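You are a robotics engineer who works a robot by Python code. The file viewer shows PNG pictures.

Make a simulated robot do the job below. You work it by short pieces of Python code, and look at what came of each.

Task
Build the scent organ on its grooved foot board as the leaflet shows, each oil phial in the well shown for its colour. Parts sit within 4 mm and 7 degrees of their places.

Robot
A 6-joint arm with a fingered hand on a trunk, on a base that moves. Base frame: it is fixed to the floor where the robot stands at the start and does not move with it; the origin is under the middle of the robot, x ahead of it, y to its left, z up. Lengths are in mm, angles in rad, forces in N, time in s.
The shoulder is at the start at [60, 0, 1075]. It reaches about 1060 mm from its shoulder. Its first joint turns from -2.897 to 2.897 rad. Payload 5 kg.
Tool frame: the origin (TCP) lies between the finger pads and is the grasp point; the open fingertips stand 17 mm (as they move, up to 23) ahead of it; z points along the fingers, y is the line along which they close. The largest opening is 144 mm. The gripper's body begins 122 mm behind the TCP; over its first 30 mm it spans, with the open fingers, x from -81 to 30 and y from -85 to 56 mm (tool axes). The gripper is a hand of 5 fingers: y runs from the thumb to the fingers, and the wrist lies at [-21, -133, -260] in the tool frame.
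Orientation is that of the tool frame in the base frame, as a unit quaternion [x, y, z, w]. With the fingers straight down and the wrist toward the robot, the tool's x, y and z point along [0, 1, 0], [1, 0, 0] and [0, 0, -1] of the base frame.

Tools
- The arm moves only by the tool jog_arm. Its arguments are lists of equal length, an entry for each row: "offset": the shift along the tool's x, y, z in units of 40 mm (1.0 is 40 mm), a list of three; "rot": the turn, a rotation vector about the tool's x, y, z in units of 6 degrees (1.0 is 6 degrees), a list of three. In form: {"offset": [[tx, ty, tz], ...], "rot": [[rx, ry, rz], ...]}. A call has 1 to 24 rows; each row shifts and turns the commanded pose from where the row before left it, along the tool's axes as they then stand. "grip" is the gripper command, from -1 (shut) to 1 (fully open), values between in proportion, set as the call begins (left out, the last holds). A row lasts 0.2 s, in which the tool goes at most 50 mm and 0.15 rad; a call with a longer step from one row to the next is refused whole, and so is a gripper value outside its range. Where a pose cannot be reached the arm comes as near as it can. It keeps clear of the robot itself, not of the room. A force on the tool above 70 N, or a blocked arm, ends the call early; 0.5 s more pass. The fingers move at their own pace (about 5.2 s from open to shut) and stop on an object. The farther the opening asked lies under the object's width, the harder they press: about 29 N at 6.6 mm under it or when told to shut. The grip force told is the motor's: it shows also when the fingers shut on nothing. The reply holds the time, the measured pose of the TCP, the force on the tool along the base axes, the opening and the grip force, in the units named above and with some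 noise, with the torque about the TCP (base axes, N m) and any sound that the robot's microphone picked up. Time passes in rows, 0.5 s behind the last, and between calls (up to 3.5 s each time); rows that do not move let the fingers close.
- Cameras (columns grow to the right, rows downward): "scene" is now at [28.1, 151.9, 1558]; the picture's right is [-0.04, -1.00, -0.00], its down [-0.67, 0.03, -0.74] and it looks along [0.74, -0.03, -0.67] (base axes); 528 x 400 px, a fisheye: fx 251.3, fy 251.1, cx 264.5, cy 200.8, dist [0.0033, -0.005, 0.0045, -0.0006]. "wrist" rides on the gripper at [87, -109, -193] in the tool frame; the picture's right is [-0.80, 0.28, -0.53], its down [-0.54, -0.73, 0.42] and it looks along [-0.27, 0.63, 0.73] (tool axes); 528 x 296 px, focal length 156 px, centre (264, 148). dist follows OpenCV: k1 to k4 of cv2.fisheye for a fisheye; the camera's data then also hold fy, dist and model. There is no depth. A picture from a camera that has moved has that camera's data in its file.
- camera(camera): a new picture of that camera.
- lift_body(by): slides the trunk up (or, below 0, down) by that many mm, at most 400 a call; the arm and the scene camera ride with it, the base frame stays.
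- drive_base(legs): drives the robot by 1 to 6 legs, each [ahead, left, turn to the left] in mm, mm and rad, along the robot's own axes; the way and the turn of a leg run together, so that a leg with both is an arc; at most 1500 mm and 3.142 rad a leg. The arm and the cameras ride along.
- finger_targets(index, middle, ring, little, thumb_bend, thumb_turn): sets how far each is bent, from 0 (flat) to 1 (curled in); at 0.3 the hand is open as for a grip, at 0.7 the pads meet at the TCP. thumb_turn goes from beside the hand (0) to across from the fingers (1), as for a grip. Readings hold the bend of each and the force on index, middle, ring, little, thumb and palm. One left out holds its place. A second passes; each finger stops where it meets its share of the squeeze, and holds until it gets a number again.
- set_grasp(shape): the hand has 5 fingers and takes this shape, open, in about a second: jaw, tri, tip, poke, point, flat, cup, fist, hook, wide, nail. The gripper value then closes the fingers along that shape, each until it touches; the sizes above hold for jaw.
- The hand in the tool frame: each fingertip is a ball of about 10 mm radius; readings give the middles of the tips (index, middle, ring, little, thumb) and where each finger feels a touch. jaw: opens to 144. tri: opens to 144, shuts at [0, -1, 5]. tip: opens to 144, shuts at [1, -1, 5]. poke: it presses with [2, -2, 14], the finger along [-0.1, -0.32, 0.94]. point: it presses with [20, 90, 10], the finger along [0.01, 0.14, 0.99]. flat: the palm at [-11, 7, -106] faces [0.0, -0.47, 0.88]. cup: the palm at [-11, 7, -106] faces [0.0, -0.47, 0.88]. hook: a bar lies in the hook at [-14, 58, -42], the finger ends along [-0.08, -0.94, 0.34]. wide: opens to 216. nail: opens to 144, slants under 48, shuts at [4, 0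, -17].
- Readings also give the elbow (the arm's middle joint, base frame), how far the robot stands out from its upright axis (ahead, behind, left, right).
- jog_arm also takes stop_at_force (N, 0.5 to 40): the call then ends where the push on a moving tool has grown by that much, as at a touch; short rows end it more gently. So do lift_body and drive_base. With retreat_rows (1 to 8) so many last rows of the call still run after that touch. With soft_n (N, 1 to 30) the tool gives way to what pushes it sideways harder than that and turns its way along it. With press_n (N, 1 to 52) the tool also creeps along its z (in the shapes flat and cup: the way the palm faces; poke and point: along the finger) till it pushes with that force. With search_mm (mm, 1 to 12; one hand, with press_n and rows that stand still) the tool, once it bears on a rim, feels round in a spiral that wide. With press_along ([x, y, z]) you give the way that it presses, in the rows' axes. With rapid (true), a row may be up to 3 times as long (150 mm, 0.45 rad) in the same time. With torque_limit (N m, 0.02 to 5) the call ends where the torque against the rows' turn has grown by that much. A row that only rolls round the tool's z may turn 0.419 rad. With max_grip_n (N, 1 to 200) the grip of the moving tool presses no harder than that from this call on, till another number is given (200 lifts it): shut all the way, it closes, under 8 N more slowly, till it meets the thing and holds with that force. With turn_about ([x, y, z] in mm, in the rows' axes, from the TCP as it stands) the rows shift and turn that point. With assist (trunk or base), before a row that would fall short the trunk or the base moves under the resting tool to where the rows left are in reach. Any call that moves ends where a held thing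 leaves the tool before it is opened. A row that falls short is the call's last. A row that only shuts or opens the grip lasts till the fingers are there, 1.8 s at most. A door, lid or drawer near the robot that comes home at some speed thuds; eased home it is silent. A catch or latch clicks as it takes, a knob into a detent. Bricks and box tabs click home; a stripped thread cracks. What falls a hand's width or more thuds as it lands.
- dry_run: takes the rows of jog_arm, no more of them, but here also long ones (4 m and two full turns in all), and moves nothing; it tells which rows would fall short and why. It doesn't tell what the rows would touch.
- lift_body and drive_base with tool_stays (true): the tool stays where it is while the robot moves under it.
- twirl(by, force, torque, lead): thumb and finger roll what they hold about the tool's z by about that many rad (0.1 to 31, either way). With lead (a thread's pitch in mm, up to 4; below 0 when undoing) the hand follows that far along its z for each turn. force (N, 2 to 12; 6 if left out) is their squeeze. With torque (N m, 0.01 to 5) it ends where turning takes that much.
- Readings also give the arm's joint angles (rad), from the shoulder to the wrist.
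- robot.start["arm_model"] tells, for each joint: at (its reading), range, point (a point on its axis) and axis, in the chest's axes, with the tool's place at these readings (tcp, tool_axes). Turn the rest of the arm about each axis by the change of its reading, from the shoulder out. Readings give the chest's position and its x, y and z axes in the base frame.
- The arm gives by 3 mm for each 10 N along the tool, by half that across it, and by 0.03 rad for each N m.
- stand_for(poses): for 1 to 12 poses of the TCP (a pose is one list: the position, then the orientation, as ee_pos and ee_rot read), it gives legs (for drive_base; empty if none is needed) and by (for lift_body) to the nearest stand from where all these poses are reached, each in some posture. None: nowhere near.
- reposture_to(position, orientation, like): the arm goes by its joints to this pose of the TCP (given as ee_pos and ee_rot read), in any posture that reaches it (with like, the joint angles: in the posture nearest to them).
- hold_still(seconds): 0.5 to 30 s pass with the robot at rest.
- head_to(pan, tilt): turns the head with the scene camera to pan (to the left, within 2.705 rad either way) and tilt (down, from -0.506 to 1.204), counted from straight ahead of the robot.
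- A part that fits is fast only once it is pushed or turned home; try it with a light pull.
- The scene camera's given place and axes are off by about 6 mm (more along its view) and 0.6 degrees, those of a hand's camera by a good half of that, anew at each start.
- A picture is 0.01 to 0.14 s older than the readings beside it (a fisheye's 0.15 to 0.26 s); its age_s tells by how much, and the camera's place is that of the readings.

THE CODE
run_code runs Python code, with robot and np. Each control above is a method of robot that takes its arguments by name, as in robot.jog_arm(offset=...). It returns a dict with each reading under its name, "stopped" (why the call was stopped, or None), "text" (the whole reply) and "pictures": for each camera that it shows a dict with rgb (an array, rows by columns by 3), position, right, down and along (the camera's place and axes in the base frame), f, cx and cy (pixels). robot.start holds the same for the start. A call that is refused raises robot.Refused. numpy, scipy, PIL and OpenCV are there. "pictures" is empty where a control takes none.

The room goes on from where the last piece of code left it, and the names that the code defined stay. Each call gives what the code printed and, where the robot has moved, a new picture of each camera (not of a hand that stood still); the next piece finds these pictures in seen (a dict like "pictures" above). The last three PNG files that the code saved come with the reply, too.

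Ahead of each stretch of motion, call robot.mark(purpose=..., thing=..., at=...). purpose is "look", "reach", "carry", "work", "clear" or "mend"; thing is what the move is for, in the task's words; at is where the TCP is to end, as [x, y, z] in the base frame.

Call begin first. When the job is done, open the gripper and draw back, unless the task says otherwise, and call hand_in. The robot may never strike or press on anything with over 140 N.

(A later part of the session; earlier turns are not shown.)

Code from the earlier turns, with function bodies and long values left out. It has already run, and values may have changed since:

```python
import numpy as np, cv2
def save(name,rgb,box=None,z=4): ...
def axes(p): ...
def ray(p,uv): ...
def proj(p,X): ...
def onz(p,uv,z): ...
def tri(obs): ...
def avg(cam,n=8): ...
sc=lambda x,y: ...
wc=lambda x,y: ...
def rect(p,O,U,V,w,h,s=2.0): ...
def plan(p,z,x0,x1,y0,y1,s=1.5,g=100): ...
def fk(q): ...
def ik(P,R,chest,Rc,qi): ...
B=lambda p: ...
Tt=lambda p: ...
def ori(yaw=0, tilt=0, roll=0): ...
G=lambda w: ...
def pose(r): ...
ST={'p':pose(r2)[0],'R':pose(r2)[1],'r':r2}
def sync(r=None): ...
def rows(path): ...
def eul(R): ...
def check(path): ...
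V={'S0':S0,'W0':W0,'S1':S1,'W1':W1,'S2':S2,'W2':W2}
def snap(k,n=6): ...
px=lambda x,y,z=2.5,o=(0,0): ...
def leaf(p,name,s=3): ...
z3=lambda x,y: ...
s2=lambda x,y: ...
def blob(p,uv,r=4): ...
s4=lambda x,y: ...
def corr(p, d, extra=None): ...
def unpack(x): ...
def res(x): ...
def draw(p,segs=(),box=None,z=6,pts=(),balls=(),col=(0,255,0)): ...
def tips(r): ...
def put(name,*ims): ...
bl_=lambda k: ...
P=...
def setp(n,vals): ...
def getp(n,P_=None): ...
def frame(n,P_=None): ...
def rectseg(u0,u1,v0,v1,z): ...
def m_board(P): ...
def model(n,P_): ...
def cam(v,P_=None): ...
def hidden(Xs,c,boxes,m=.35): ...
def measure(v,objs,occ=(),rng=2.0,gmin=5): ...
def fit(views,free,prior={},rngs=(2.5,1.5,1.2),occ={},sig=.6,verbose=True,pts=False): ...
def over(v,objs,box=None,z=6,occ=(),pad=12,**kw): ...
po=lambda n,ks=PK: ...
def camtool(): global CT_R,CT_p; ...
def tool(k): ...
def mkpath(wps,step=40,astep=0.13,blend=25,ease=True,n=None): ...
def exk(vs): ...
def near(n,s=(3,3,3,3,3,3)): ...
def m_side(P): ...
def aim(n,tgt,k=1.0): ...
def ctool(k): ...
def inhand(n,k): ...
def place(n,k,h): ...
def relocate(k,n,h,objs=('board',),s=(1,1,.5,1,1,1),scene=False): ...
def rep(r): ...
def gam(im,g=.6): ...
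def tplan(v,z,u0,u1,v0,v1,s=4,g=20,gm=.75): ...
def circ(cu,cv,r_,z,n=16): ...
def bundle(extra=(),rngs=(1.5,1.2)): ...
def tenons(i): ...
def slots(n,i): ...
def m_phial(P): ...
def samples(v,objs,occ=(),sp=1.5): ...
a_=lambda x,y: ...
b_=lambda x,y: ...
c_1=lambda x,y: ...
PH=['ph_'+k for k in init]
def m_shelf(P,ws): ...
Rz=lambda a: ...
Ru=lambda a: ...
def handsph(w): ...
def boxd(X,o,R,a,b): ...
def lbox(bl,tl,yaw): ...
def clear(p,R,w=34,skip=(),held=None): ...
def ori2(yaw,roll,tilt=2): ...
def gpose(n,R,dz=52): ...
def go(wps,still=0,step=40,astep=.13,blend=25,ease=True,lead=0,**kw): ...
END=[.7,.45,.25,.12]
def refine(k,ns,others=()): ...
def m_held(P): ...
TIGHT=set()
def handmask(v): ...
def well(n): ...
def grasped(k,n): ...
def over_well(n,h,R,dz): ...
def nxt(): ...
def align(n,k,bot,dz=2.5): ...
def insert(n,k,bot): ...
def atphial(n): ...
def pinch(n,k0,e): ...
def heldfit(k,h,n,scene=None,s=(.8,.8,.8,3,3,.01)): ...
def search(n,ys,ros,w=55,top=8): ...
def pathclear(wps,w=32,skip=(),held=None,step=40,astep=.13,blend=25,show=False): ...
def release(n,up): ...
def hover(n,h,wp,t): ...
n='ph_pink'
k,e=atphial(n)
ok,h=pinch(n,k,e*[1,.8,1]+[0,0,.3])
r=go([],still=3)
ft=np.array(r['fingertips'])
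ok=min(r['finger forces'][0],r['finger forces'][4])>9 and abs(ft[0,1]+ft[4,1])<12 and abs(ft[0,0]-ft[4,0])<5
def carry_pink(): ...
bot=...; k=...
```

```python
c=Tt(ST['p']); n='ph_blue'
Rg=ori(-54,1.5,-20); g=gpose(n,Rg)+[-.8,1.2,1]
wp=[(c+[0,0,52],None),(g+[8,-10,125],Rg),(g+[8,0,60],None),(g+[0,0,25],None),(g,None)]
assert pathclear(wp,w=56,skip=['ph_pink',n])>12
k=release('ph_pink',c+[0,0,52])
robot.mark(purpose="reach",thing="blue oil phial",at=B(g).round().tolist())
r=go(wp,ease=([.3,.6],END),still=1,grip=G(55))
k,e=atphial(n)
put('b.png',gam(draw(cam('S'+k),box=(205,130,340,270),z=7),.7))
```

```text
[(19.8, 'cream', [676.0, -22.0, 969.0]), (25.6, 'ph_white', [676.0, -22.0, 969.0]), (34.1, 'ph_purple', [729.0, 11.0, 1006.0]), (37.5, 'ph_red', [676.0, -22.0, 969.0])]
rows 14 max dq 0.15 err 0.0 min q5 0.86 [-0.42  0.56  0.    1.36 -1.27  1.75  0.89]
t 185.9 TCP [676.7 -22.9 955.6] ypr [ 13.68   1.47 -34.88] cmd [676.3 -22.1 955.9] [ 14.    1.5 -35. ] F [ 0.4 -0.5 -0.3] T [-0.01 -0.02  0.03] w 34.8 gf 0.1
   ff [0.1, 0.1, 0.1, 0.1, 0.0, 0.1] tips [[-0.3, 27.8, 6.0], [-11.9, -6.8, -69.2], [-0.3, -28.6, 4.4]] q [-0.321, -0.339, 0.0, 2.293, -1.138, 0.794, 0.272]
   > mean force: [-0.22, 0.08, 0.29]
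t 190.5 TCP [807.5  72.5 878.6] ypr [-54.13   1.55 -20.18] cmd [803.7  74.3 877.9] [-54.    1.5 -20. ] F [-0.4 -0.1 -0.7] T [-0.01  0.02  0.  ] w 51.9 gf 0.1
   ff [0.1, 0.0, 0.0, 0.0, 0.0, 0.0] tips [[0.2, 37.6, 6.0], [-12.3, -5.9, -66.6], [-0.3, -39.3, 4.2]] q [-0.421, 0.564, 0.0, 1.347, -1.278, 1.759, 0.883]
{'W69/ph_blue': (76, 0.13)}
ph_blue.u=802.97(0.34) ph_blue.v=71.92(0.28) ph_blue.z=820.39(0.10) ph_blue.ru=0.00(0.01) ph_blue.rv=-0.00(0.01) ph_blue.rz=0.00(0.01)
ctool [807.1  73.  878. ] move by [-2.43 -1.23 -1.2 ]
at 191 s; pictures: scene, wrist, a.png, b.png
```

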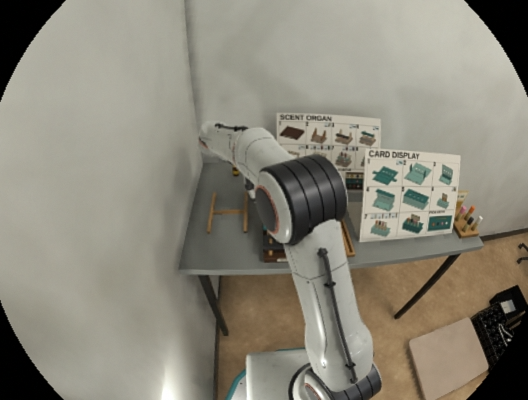

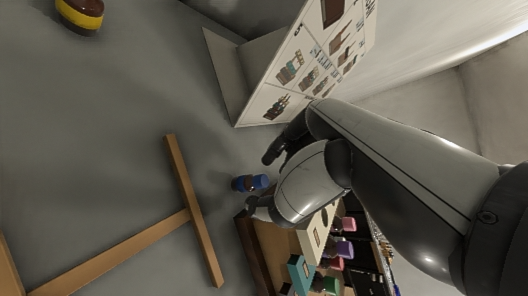

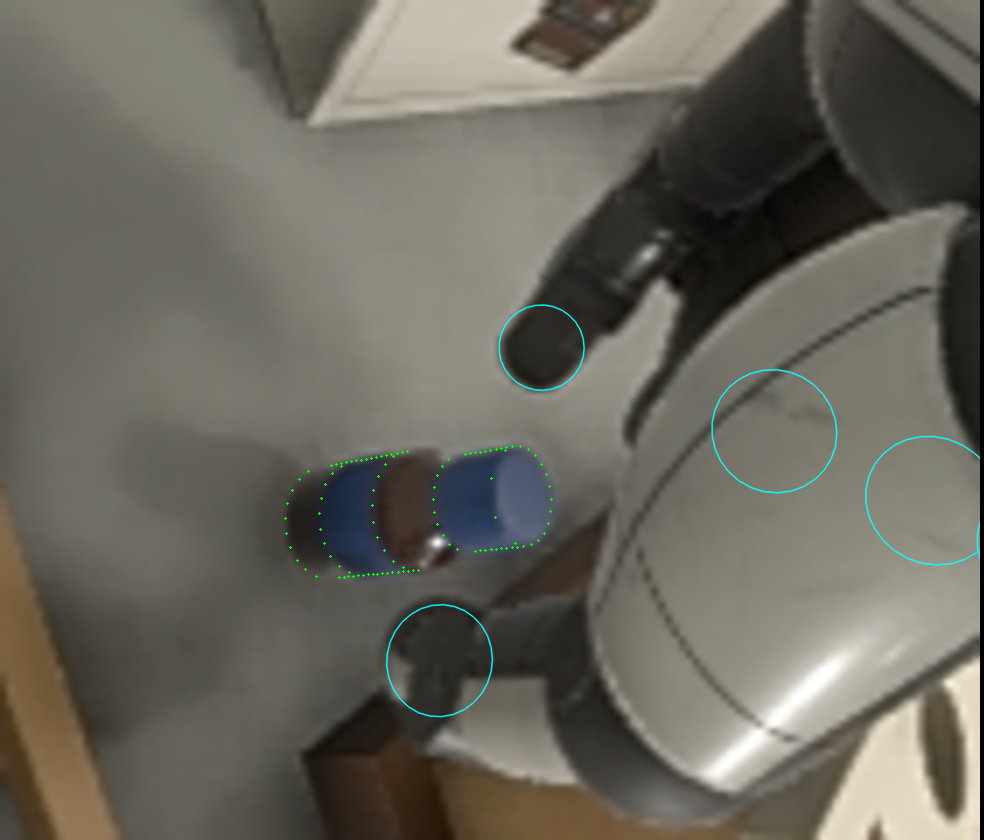

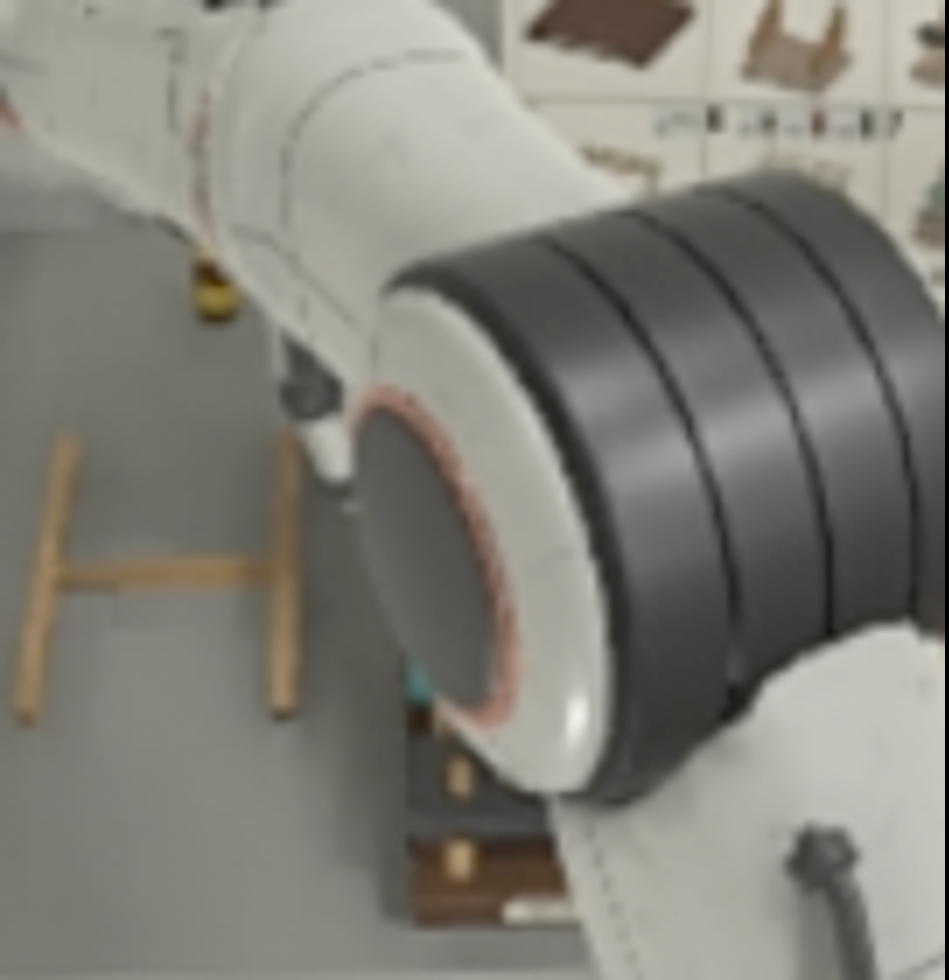

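```python
def pinch(n,k0,e):
    wps=[(Tt(ST['p'])+e,None)] if np.linalg.norm(e)>1.3 else []
    r=go(wps,ease=False,still=10 if wps else 3,grip=-1,max_grip_n=16); k=nxt(); snap(k,8); TIGHT.add('W'+k)
    if not wps:
        for key in ['position','right','down','along']: V['W'+k][key]=V['W'+k0][key]
        for i in range(6): P['W%s:e%d'%(k,i)]=P['W%s:e%d'%(k0,i)]
    p_=near(n,(2,2,.7,3,3,.01)); fit({'W'+k:[n]},list(p_),p_,rngs=(2.5,2,1.5,1.2))
    ft=np.array(r['fingertips']); ok=min(r['finger forces'][0],r['finger forces'][4])>10 and 10<r['width']<22 and abs(ft[0,1]+ft[4,1])<12 and abs(ft[0,0]-ft[4,0])<5 and np.abs(getp(n)[3:5]).max()<6
    put('a.png',gam(over('W'+k,[n],box=(215,115,320,215),z=8),.7)); print('OK' if ok else 'CHECK')
    return ok,grasped(k,n)
ok,h=pinch(n,k,e*[.85,.85,.5])
if ok:
    Rp=ori(-12,1.5,-20); t=over_well(n,h,Rp,10)+[-.5,.3,0]; c=Tt(ST['p'])
    wp=[(c+[0,0,25],None),(c+[8,0,65],None),(c+[0,-8,152],ori(-46,1.5,-20)),(t+[0,0,28],Rp),(t,None)]
    k,bot,ax=hover(n,h,wp,t)
```

```text
t 193.2 TCP [803.8  71.6 877.3] ypr [-54.09   1.5  -20.3 ] cmd [801.7  73.3 877.3] [-54.    1.5 -20. ] F [-1.   0.1  0.5] T [0.02 0.02 0.01] w 15.5 gf 16.1
   ff [15.2, 0.0, 0.0, 0.0, 15.3, 0.0] tips [[1.3, 14.8, 4.5], [-12.0, -4.5, -80.2], [-0.1, -21.2, 4.0]] q [-0.421, 0.555, 0.0, 1.363, -1.274, 1.752, 0.89]
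   > mean force: [-0.29, 0.11, 0.14]
   > touch: [[1.0, 7.8, 5.4], -, -, -, [0.7, -11.7, 3.5]]
{'W70/ph_blue': (67, 0.13)}
ph_blue.u=802.12(0.44) ph_blue.v=71.01(0.74) ph_blue.z=820.49(0.65) ph_blue.ru=1.10(1.01) ph_blue.rv=-0.66(0.66) ph_blue.rz=0.00(0.01)
OK
[(7.5, 'cream', [725.0, -25.0, 1004.0]), (23.9, 'ph_pink', [725.0, -25.0, 1004.0]), (44.7, 'teal', [725.0, -25.0, 1004.0]), (46.2, 'left', [802.0, 73.0, 890.0])]
rows 9 max dq 0.17 err 0.0 min q5 1.1 [-0.25 -0.13  0.    1.92 -1.    1.1   0.36]
t 196.5 TCP [ 725.7  -26.4 1004.2] ypr [-12.34   1.51 -20.02] cmd [ 725.5  -24.6 1003.6] [-12.    1.5 -20. ] F [-0.3  0.9 -0.3] T [0.02 0.01 0.  ] w 15.5 gf 16.0
   ff [15.0, 0.0, 0.0, 0.0, 15.1, 0.0] tips [[1.3, 14.8, 4.5], [-12.1, -2.8, -82.8], [-0.1, -21.2, 4.0]] q [-0.248, -0.126, 0.0, 1.918, -1.0, 1.108, 0.354]
   > touch: [[0.6, 8.0, 5.5], -, -, -, [-0.3, -11.6, 3.9]]
pred [723.339 -25.91  999.688   1.461  -0.727  41.831] [[624.6, 5.1], [675.4, 4.5], [725.4, 4.5]]
{'W71/phh': (67, 0.17)}
phh.u=724.35(0.44) phh.v=-26.02(0.57) phh.z=1000.20(0.54) phh.ru=0.43(1.00) phh.rv=-0.22(0.73) phh.rz=41.83(0.01)
bottom - well [-1.06 -0.17 11.26] axis [ 0.002 -0.008  1.   ]
at 196 s; pictures: scene, wrist, a.png, b.png
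```

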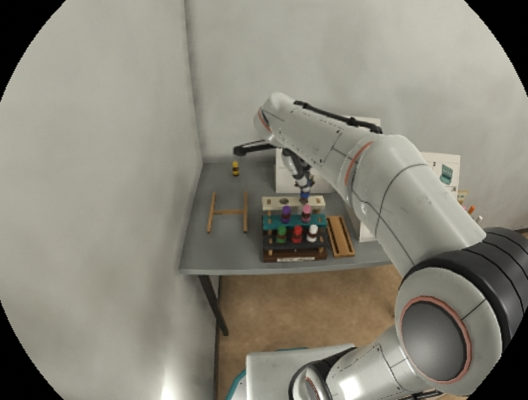

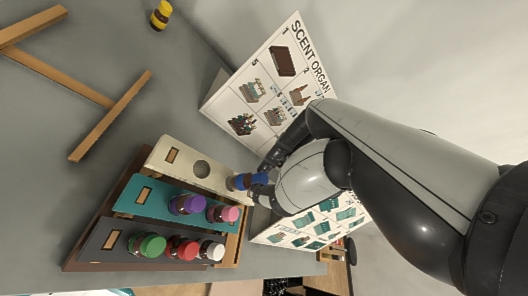

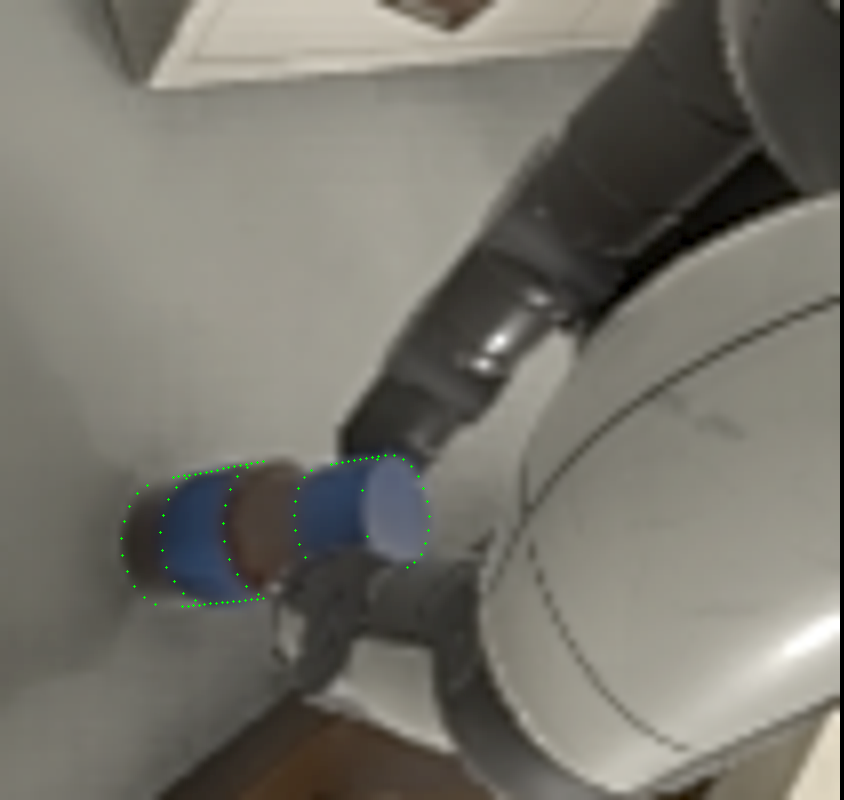

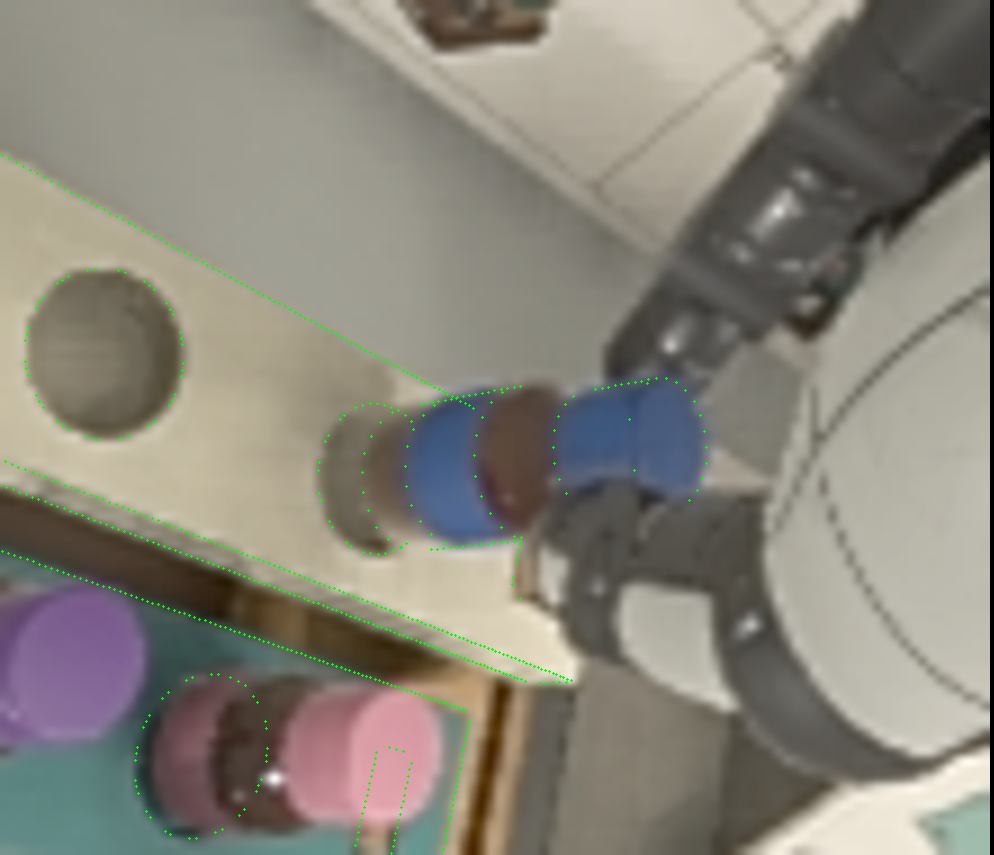

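```python
k,bot=align(n,k,bot)
print(bot-well(n))
if np.linalg.norm((bot-well(n))[:2])<2: k,bot=insert(n,k,bot)
```

```text
t 197.5 TCP [729.2 -24.7 996. ] ypr [-12.34   1.51 -20.02] cmd [726.5 -24.5 994.8] [-12.    1.5 -20. ] F [ 0.6 -0.   0.4] T [-0.01  0.02  0.01] w 15.5 gf 16.3
   ff [15.0, 0.1, 0.0, 0.0, 15.0, 0.0] tips [[1.3, 14.8, 4.5], [-12.1, -2.8, -82.8], [-0.1, -21.2, 4.0]] q [-0.248, -0.117, 0.0, 1.93, -1.004, 1.089, 0.377]
   > touch: [[1.5, 8.7, 4.2], -, -, -, [0.0, -12.2, 4.3]]
pred [725.425 -24.758 991.081   0.347  -0.157  41.903] [[624.4, 5.1], [675.3, 4.7], [725.2, 4.8]]
{'W72/phh': (66, 0.17)}
phh.u=726.40(0.37) phh.v=-24.73(0.44) phh.z=991.19(0.35) phh.ru=0.60(0.74) phh.rv=-0.36(0.58) phh.rz=41.90(0.01)
bottom - well [1.16 0.98 2.25] axis [ 0.002 -0.012  1.   ]
[1.16  0.982 2.254]
t 199.7 TCP [727.  -25.7 985.6] ypr [-12.34   1.51 -20.02] cmd [725.4 -25.4 985.6] [-12.    1.5 -20. ] F [0.3 0.6 0.5] T [ 0.01 -0.01  0.02] w 15.5 gf 15.7
   ff [15.3, 0.1, 0.1, 0.1, 15.4, 0.0] tips [[1.3, 14.8, 4.5], [-12.1, -2.8, -82.8], [-0.1, -21.2, 4.0]] q [-0.244, -0.117, 0.0, 1.957, -1.007, 1.063, 0.403]
   > touch: [[1.6, 8.6, 5.2], -, -, -, [0.5, -12.0, 3.7]]
   > stopped in row 8: the force on the tool changed by as much as was asked; the commanded pose now lies on the row's line, as far along as the tool got
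pred [724.077 -26.834 980.5     0.606  -0.366  41.816] [[624.5, 5.0], [675.3, 4.5], [725.2, 4.4]]
{'W73/phh': (56, 0.15)}
phh.u=724.85(0.44) phh.v=-26.93(0.53) phh.z=980.78(0.46) phh.ru=0.22(1.30) phh.rv=-0.55(0.83) phh.rz=41.82(0.01)
bottom - well [-0.07 -0.96 -8.16] axis [-0.005 -0.009  1.   ]
at 200 s; pictures: scene, wrist, a.png
```

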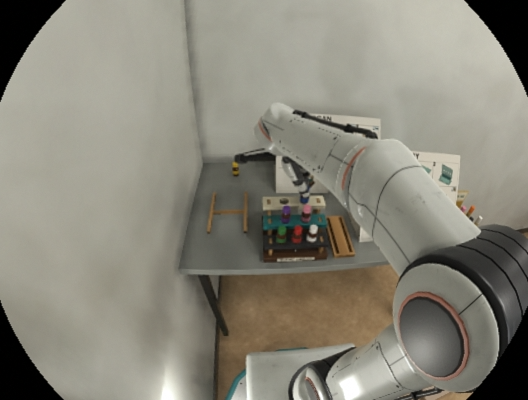

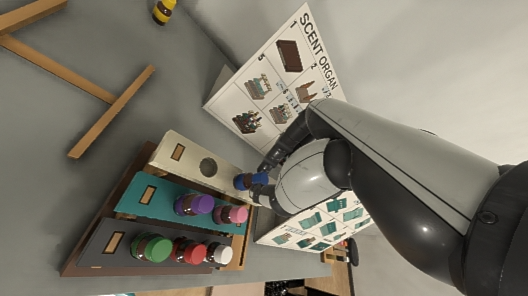

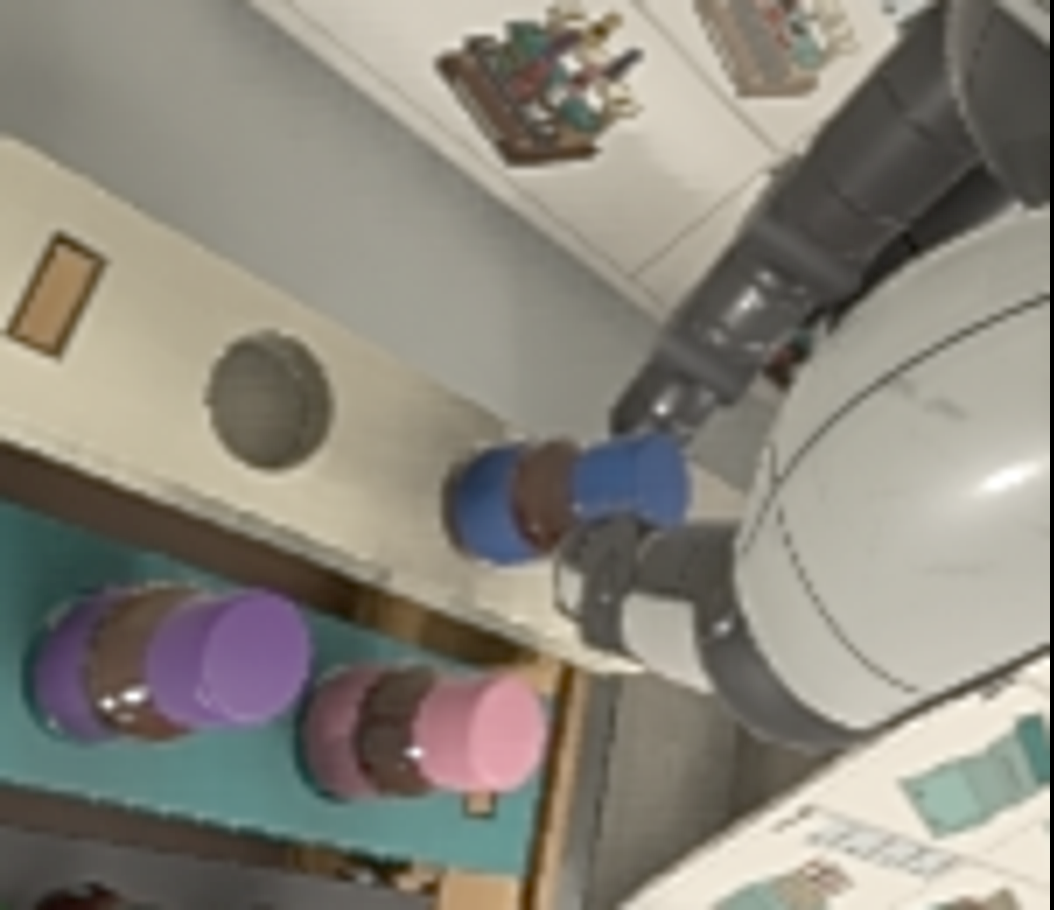

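```python
c=Tt(ST['p']); setp('ph_blue',np.r_[well('ph_blue')-[0,0,9.4],0,0,0]); n='ph_yellow'
Rg=ori(20,1.5,-10); g=gpose(n,Rg)+[-.8,1.5,.5]
wp=[(c+[0,0,50],None),([820,90,1030],ori(5,1.5,-14)),(g+[-25,-5,85],Rg),(g+[0,0,45],None),(g,None)]
pc=pathclear(wp,w=56,skip=['ph_blue',n]); print(pc,g)
assert pc>12
k=release('ph_blue',c+[0,0,50])
robot.mark(purpose="reach",thing="yellow oil phial",at=B(g).round().tolist())
r=go(wp,ease=([.3,.6],END),still=1,grip=G(55)); k,e=atphial(n)
```

```text
[(26.5, 'ph_pink', [725.0, -25.0, 999.0]), (36.7, 'back', [1022.0, 201.0, 891.0]), (46.4, 'ph_purple', [725.0, -25.0, 999.0]), (49.7, 'cream', [725.0, -25.0, 999.0])]
rows 13 max dq 0.16 err 0.0 min q5 0.86 [-0.29  0.83  0.    0.89 -0.38  0.86 -0.26]
26.5 [1021.735  200.585  878.093]
t 201.4 TCP [727.1 -25.8 985.5] ypr [-12.34   1.51 -20.02] cmd [725.4 -25.4 985.6] [-12.    1.5 -20. ] F [-0.  -0.1 -0.1] T [0.   0.02 0.  ] w 36.7 gf 0.0
   ff [0.0, 0.0, 0.0, 0.0, 0.1, 0.0] tips [[-0.6, 29.0, 5.7], [-12.4, -6.2, -68.6], [0.5, -29.1, 3.7]] q [-0.244, -0.117, 0.0, 1.957, -1.007, 1.061, 0.403]
   > mean force: [0.28, 0.15, 0.14]
t 205.2 TCP [1023.6  197.   876.6] ypr [ 19.69   1.39 -10.2 ] cmd [1021.7  200.6  878.1] [ 20.    1.5 -10. ] F [-1.1 -1.  -0.1] T [ 0.02 -0.01 -0.01] w 53.8 gf 0.1
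   ff [0.0, 0.0, 0.0, 0.0, 0.1, 0.0] tips [[-0.1, 37.3, 5.5], [-12.4, -6.0, -66.8], [0.2, -38.0, 3.4]] q [-0.291, 0.831, 0.0, 0.894, -0.386, 0.859, -0.253]
{'W75/ph_yellow': (68, 0.14)}
ph_yellow.u=1022.98(0.36) ph_yellow.v=198.39(0.27) ph_yellow.z=820.87(0.10) ph_yellow.ru=-0.00(0.01) ph_yellow.rv=0.00(0.01) ph_yellow.rz=-0.00(0.01)
ctool [1022.5  198.3  876.4] move by [1.2  1.54 1.22]
at 205 s; pictures: scene, wrist, a.png
```

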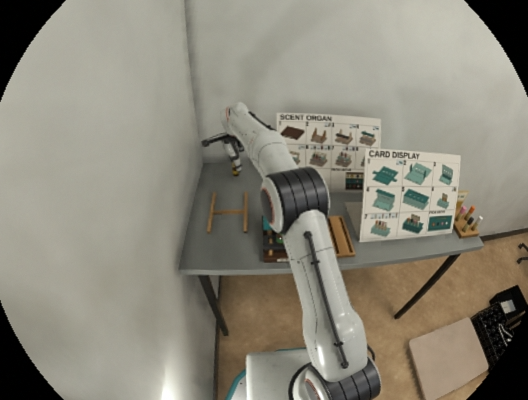

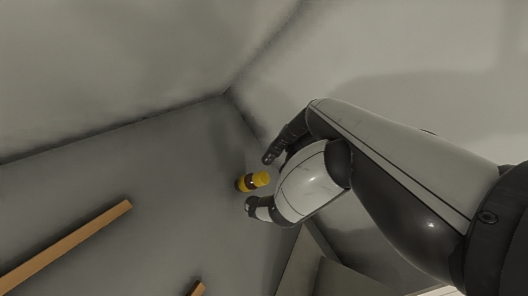

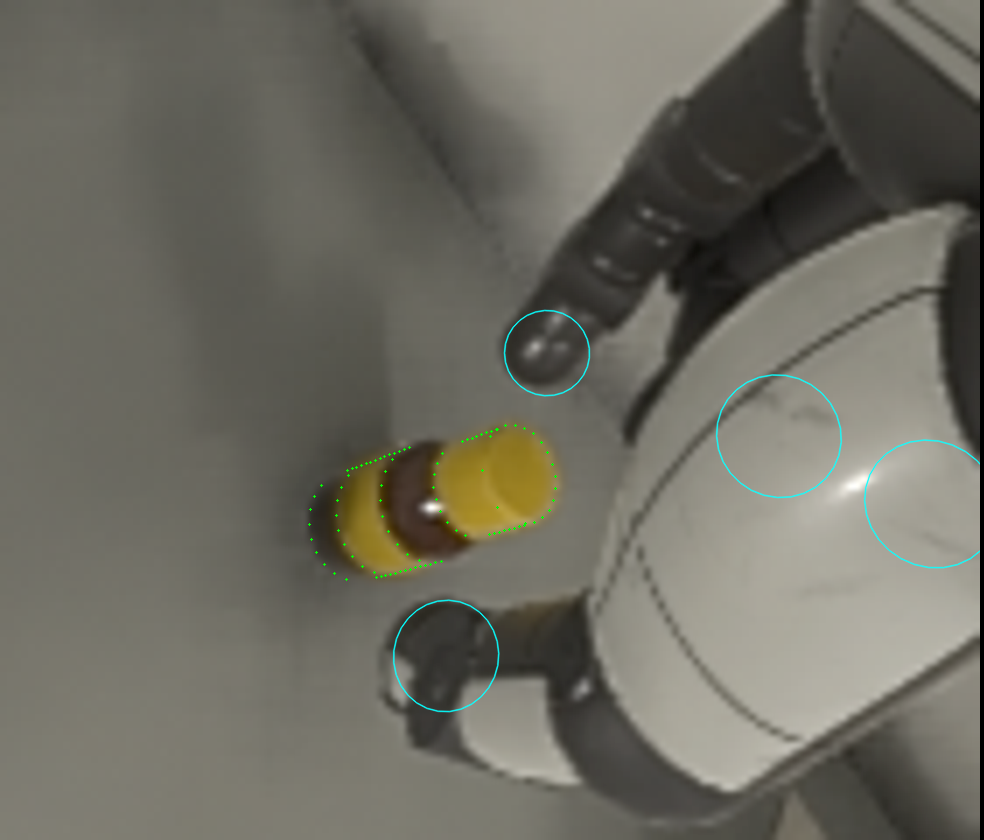

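```python
ok,h=pinch(n,k,e)
if ok:
    Rp=ori(5,1.5,-10); t=over_well(n,h,Rp,10)+[-.5,.3,0]; c=Tt(ST['p'])
    k,bot,ax=hover(n,h,[(c+[0,0,50],None),(c+[-50,-10,105],None),([800,90,1032],Rp),(t+[0,0,28],None),(t,None)],t)
```

```text
t 207.9 TCP [1024.2  200.1  877.4] ypr [ 19.85   1.43 -10.3 ] cmd [1022.9  202.1  879.3] [ 20.    1.5 -10. ] F [-0.2  0.2  0.2] T [-0.03  0.03  0.02] w 16.9 gf 16.1
   ff [15.5, 0.1, 0.0, 0.1, 15.4, 0.0] tips [[1.1, 16.9, 4.4], [-12.0, -5.6, -79.3], [-0.5, -17.6, 3.8]] q [-0.293, 0.838, 0.0, 0.88, -0.389, 0.867, -0.255]
   > mean force: [-0.05, -0.12, 0.19]
   > touch: [[1.1, 9.9, 4.6], -, -, -, [0.5, -10.3, 4.5]]
{'W76/ph_yellow': (57, 0.16)}
ph_yellow.u=1024.53(0.58) ph_yellow.v=199.80(0.51) ph_yellow.z=820.96(0.67) ph_yellow.ru=-1.15(0.74) ph_yellow.rv=1.69(0.86) ph_yellow.rz=0.00(0.01)
OK
[(6.2, 'cream', [726.0, 35.0, 1002.0]), (24.0, 'ph_purple', [726.0, 35.0, 1002.0]), (34.7, 'ph_blue', [726.0, 35.0, 1016.0]), (39.0, 'back', [1023.0, 202.0, 893.0])]
rows 11 max dq 0.16 err 0.0 min q5 0.84 [-0.2  -0.2   0.    1.98 -0.54  0.84  0.  ]
t 211.4 TCP [ 727.5   32.  1001.3] ypr [  4.85   1.5  -10.27] cmd [ 725.6   35.2 1002.3] [  5.    1.5 -10. ] F [0.9 0.5 0.5] T [ 0.    0.01 -0.04] w 17.0 gf 16.1
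   ff [15.4, 0.0, 0.1, 0.1, 15.5, 0.0] tips [[1.1, 16.9, 4.4], [-12.5, -3.2, -84.1], [-0.5, -17.6, 3.8]] q [-0.197, -0.194, 0.0, 1.974, -0.548, 0.843, 0.01]
   > touch: [[0.7, 10.0, 4.4], -, -, -, [-0.4, -10.0, 4.7]]
pred [726.821  33.002 996.918  -1.295   1.602 -15.038] [[624.6, 5.3], [675.0, 4.7], [724.8, 4.3]]
{'W77/phh': (61, 0.14)}
phh.u=727.06(0.47) phh.v=33.08(0.40) phh.z=997.18(0.59) phh.ru=-0.45(0.62) phh.rv=2.66(0.72) phh.rz=-15.04(0.01)
bottom - well [-0.24 -0.92  8.22] axis [ 0.047 -0.004  0.999]
at 211 s; pictures: scene, wrist, a.png, b.png
```

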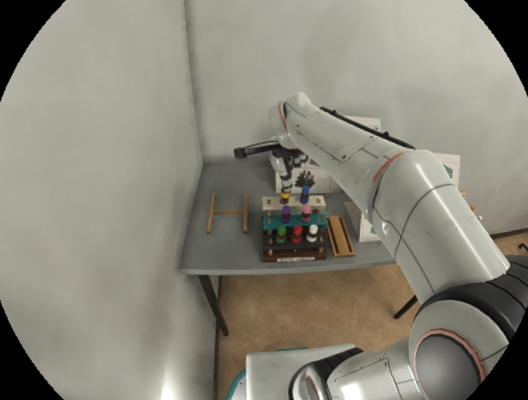

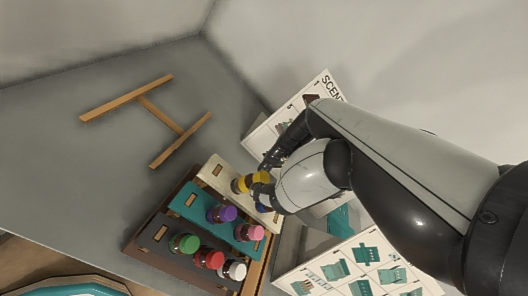

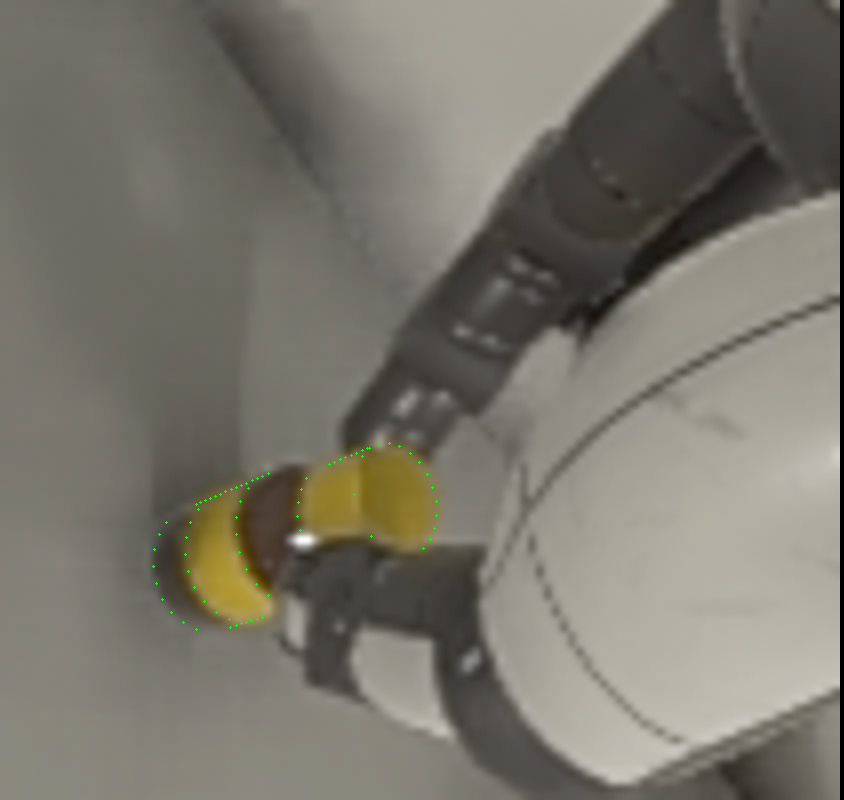

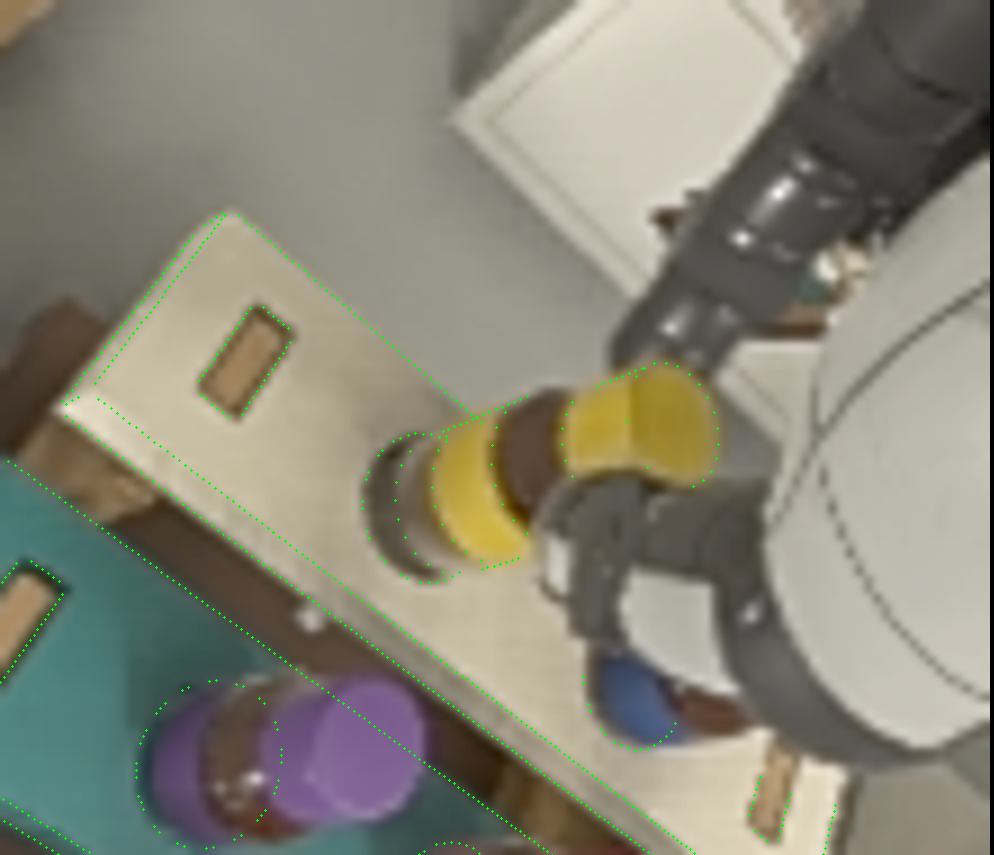

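```python
k,bot=align(n,k,bot)
print(bot-well(n))
if np.linalg.norm((bot-well(n))[:2])<2: k,bot=insert(n,k,bot)
```

```text
t 212.3 TCP [727.6  34.2 995.7] ypr [  4.85   1.5  -10.27] cmd [725.9  36.1 996.6] [  5.    1.5 -10. ] F [ 1.  -0.9 -1.1] T [0.01 0.01 0.  ] w 17.0 gf 15.4
   ff [15.5, 0.0, 0.1, 0.0, 15.4, 0.1] tips [[1.1, 16.9, 4.4], [-12.5, -3.2, -84.1], [-0.5, -17.6, 3.8]] q [-0.202, -0.19, 0.0, 1.984, -0.553, 0.827, 0.028]
   > touch: [[1.5, 10.3, 5.6], -, -, -, [0.6, -9.6, 4.6]]
pred [727.444  34.248 990.936  -0.361   2.788 -14.966] [[624.6, 5.3], [675.0, 4.7], [724.9, 4.4]]
{'W78/phh': (61, 0.16)}
phh.u=727.66(0.36) phh.v=34.41(0.31) phh.z=990.97(0.36) phh.ru=-0.23(0.60) phh.rv=2.83(0.64) phh.rz=-14.97(0.01)
bottom - well [0.21 0.6  2.01] axis [ 0.049 -0.009  0.999]
[0.207 0.599 2.014]
t 214.5 TCP [727.7  34.1 984. ] ypr [  4.85   1.5  -10.27] cmd [725.7  35.5 984. ] [  5.    1.5 -10. ] F [-0.6  0.   0.6] T [ 0.    0.02 -0.01] w 17.0 gf 16.5
   ff [15.5, 0.1, 0.0, 0.1, 15.9, 0.1] tips [[1.1, 16.9, 4.4], [-12.5, -3.2, -84.1], [-0.5, -17.6, 3.8]] q [-0.202, -0.185, 0.0, 2.004, -0.555, 0.801, 0.047]
   > touch: [[0.9, 10.7, 5.1], -, -, -, [0.4, -10.2, 4.8]]
   > stopped in row 8: the force on the tool changed by as much as was asked; the commanded pose now lies on the row's line, as far along as the tool got
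pred [727.318  34.39  981.409  -0.32    2.74  -15.055] [[624.5, 5.3], [674.9, 4.8], [724.8, 4.4]]
{'W79/phh': (49, 0.15)}
phh.u=727.35(0.45) phh.v=34.47(0.38) phh.z=981.37(0.50) phh.ru=-1.12(0.91) phh.rv=2.63(1.00) phh.rz=-15.06(0.01)
bottom - well [-0.04 -0.24 -7.59] axis [0.049 0.007 0.999]
at 214 s; pictures: scene, wrist, a.png
```

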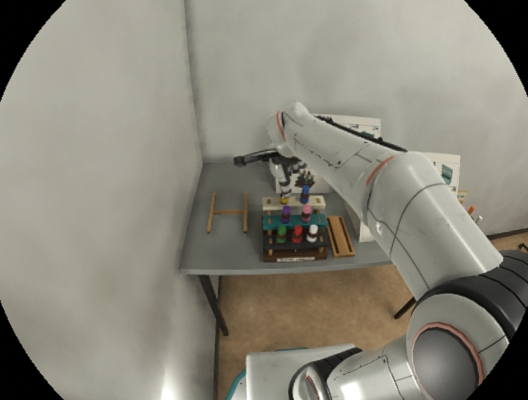

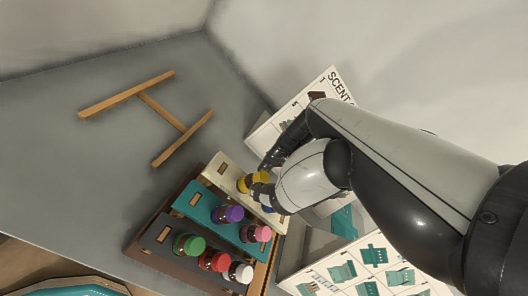

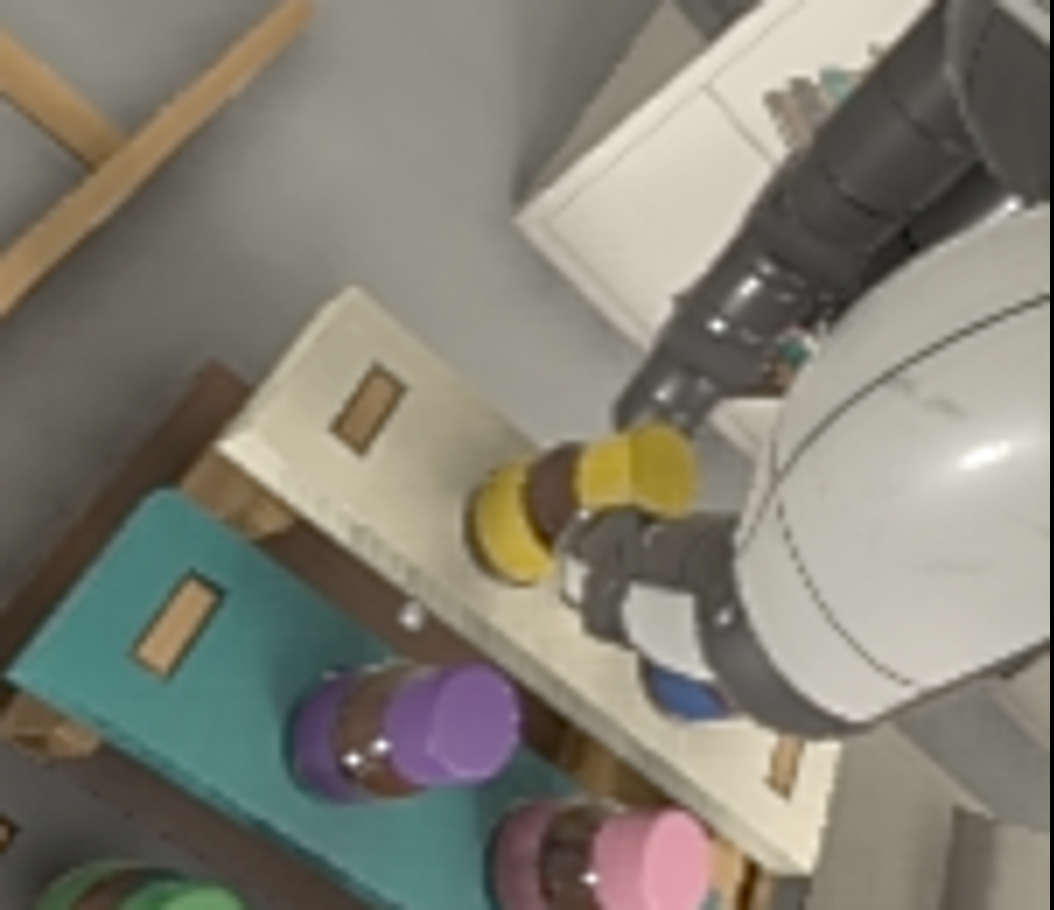

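```python
c=Tt(ST['p']); setp('ph_yellow',np.r_[well('ph_yellow')-[0,0,9.4],0,0,0])
fin=np.array([680,10,1130.])
wp=[(c+[0,0,65],None),(fin,None)]
pc=pathclear(wp,w=56,skip=['ph_yellow']); print(pc)
assert pc>8
k=release('ph_yellow',fin)
r=go(wp,ease=([.3,.6],END),still=1,grip=G(100)); k=nxt(); snap(k,8)
put('a.png',gam(draw(cam('S'+k),box=(250,170,340,270),z=10),.8))
```

```text
[(24.1, 'ph_purple', [726.0, 35.0, 996.0]), (46.2, 'ph_blue', [726.0, 35.0, 996.0]), (47.3, 'cream', [726.0, 35.0, 996.0]), (47.5, 'ph_pink', [726.0, 35.0, 996.0])]
rows 4 max dq 0.1 err 0.0 min q5 0.9 [-0.15 -0.32  0.    1.77 -0.54  1.21 -0.28]
24.1
t 216.2 TCP [727.2  33.8 983.6] ypr [  4.85   1.5  -10.27] cmd [725.7  35.5 984. ] [  5.    1.5 -10. ] F [ 0.6 -1.3  0.3] T [-0.    0.05 -0.02] w 36.9 gf 0.0
   ff [0.1, 0.1, 0.1, 0.0, 0.0, 0.0] tips [[-0.1, 28.9, 5.6], [-12.2, -6.4, -67.2], [1.1, -29.5, 3.6]] q [-0.201, -0.187, 0.0, 2.007, -0.553, 0.799, 0.047]
   > mean force: [-0.16, 0.07, 0.18]
t 218.9 TCP [ 681.2    9.7 1129.2] ypr [  4.85   1.5  -10.27] cmd [ 680.   10. 1130.] [  5.    1.5 -10. ] F [ 0.2  1.2 -0.5] T [0. 0. 0.] w 99.9 gf 0.2
   ff [0.0, 0.0, 0.0, 0.0, 0.1, 0.1] tips [[0.0, 60.4, 5.7], [-11.4, -5.3, -67.0], [0.5, -60.9, 4.0]] q [-0.157, -0.312, 0.0, 1.765, -0.555, 1.211, -0.269]
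at 219 s; pictures: scene, wrist, a.png
```

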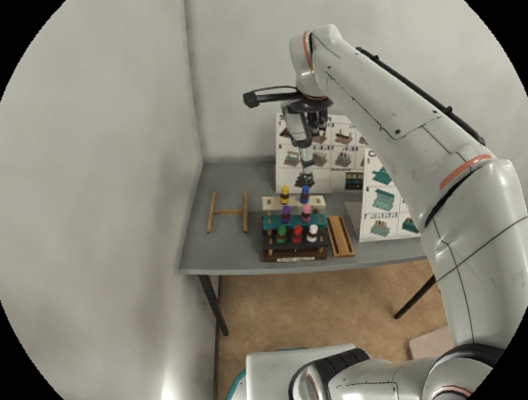

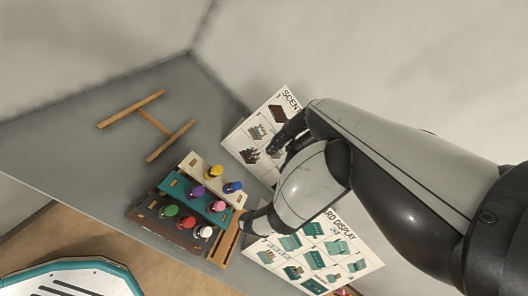

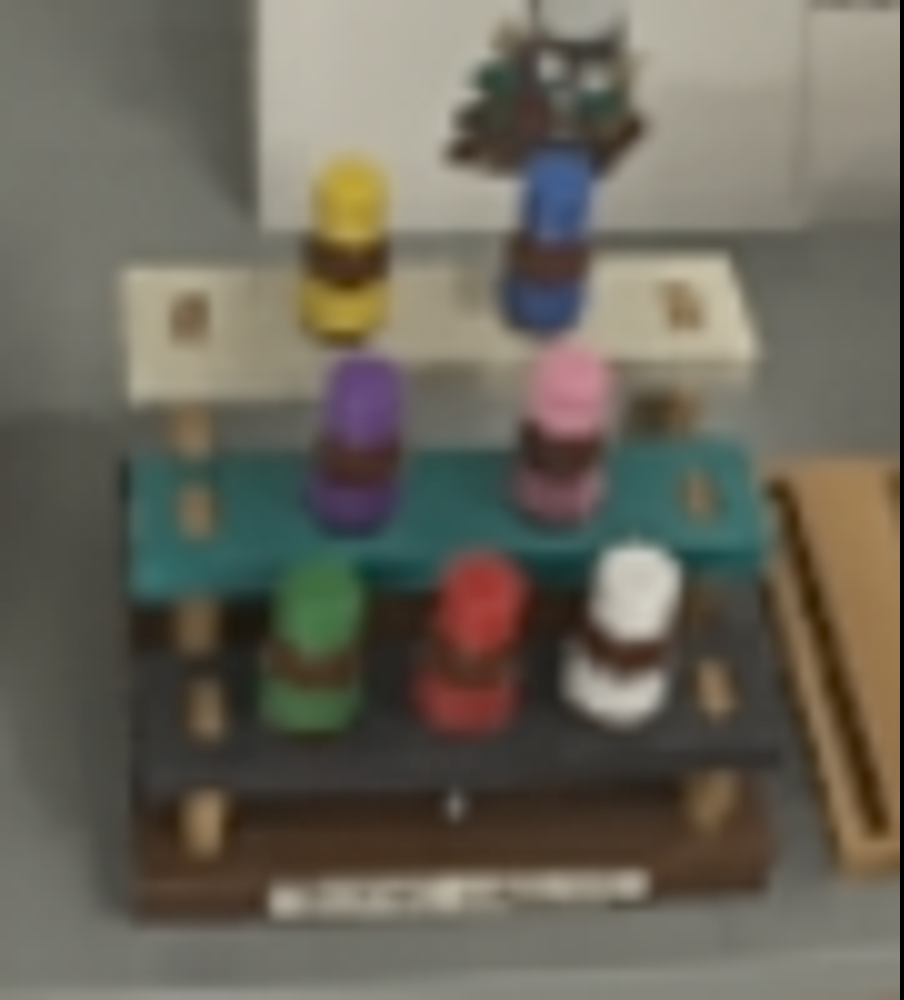

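```python
print(PH, k)
sh=['black','teal','cream']
old={x:getp(x).copy() for x in PH+sh}
p_={**exk(['W'+k,'S'+k])}
for x in PH: p_.update(near(x,(2,2,3,4,4,.01)))
try:
    fit({'W'+k:sh+PH,'S'+k:sh+PH},list(p_),p_,occ=sh+PH,rngs=(2.5,2,1.5,1.2))
except Exception as ex: print('fit',repr(ex))
for x in PH: print(x,(getp(x)[:3]-well(x)).round(1),getp(x)[3:5].round(1))
put('a.png',gam(draw(cam('W'+k),box=(118,140,258,270),z=7),.7))
put('b.png',gam(over('W'+k,sh+PH,box=(140,145,255,255),z=9),.7))
put('c.png',gam(draw(cam('S75'),box=(272,108,386,196),z=10),.8))
```

```text
['ph_purple', 'ph_yellow', 'ph_white', 'ph_pink', 'ph_green', 'ph_blue', 'ph_red'] 81
{'W81/black': (212, 0.22), 'W81/teal': (206, 0.12), 'W81/cream': (192, 0.1), 'W81/ph_purple': (55, 0.15), 'W81/ph_yellow': (51, 0.16), 'W81/ph_white': (58, 0.17), 'W81/ph_pink': (57, 0.18), 'W81/ph_green': (49, 0.14), 'W81/ph_blue': (52, 0.09), 'W81/ph_red': (51, 0.18), 'S81/black': (133, 0.2), 'S81/teal': (151, 0.16), 'S81/cream': (134, 0.19), 'S81/ph_purple': (52, 0.21), 'S81/ph_yellow': (57, 0.24), 'S81/ph_white': (56, 0.19), 'S81/ph_pink': (54, 0.21), 'S81/ph_green': (49, 0.14), 'S81/ph_blue': (58, 0.17), 'S81/ph_red': (54, 0.13)}
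ph_purple.u=674.70(0.93) ph_purple.v=34.43(1.01) ph_purple.z=896.34(1.05) ph_purple.ru=1.45(1.17) ph_purple.rv=1.58(1.12) ph_purple.rz=0.00(0.01) ph_yellow.u=725.79(0.92) ph_yellow.v=34.01(0.78) ph_yellow.z=928.70(1.06) ph_yellow.ru=0.14(0.98) ph_yellow.rv=-0.58(1.17) ph_yellow.rz=-0.00(0.01) ph_white.u=624.37(0.60) ph_white.v=-38.96(0.68) ph_white.z=869.82(0.82) ph_white.ru=0.68(0.83) ph_white.rv=0.44(0.73) ph_white.rz=0.00(0.01) ph_pink.u=675.98(0.78) ph_pink.v=-25.93(0.87) ph_pink.z=899.85(0.98) ph_pink.ru=-0.76(1.04) ph_pink.rv=-0.79(0.94) ph_pink.rz=-0.00(0.01) ph_green.u=626.69(0.69) ph_green.v=49.92(0.61) ph_green.z=867.72(1.05) ph_green.ru=1.35(0.78) ph_green.rv=-1.08(0.81) ph_green.rz=0.00(0.01) ph_blue.u=723.29(0.94) ph_blue.v=-24.76(0.75) ph_blue.z=928.23(1.01) ph_blue.ru=1.33(0.96) ph_blue.rv=1.70(1.14) ph_blue.rz=0.00(0.01) ph_red.u=623.51(0.66) ph_red.v=4.70(0.78) ph_red.z=869.06(0.87) ph_red.ru=0.31(0.93) ph_red.rv=0.24(0.80) ph_red.rz=0.00(0.01)
ph_purple [ -0.4  -0.2 -10.5] [1.4 1.6]
ph_yellow [ 1.  -0.3 -8.3] [ 0.1 -0.6]
ph_white [ 0.1 -0.3 -7.1] [0.7 0.4]
ph_pink [ 1.2 -0.8 -7. ] [-0.8 -0.8]
ph_green [ 2.   0.6 -9.2] [ 1.4 -1.1]
ph_blue [-1.4  0.7 -8.7] [1.3 1.7]
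ph_red [-1.  -0.6 -7.9] [0.3 0.2]
at 219 s; pictures: a.png, b.png, c.png
```

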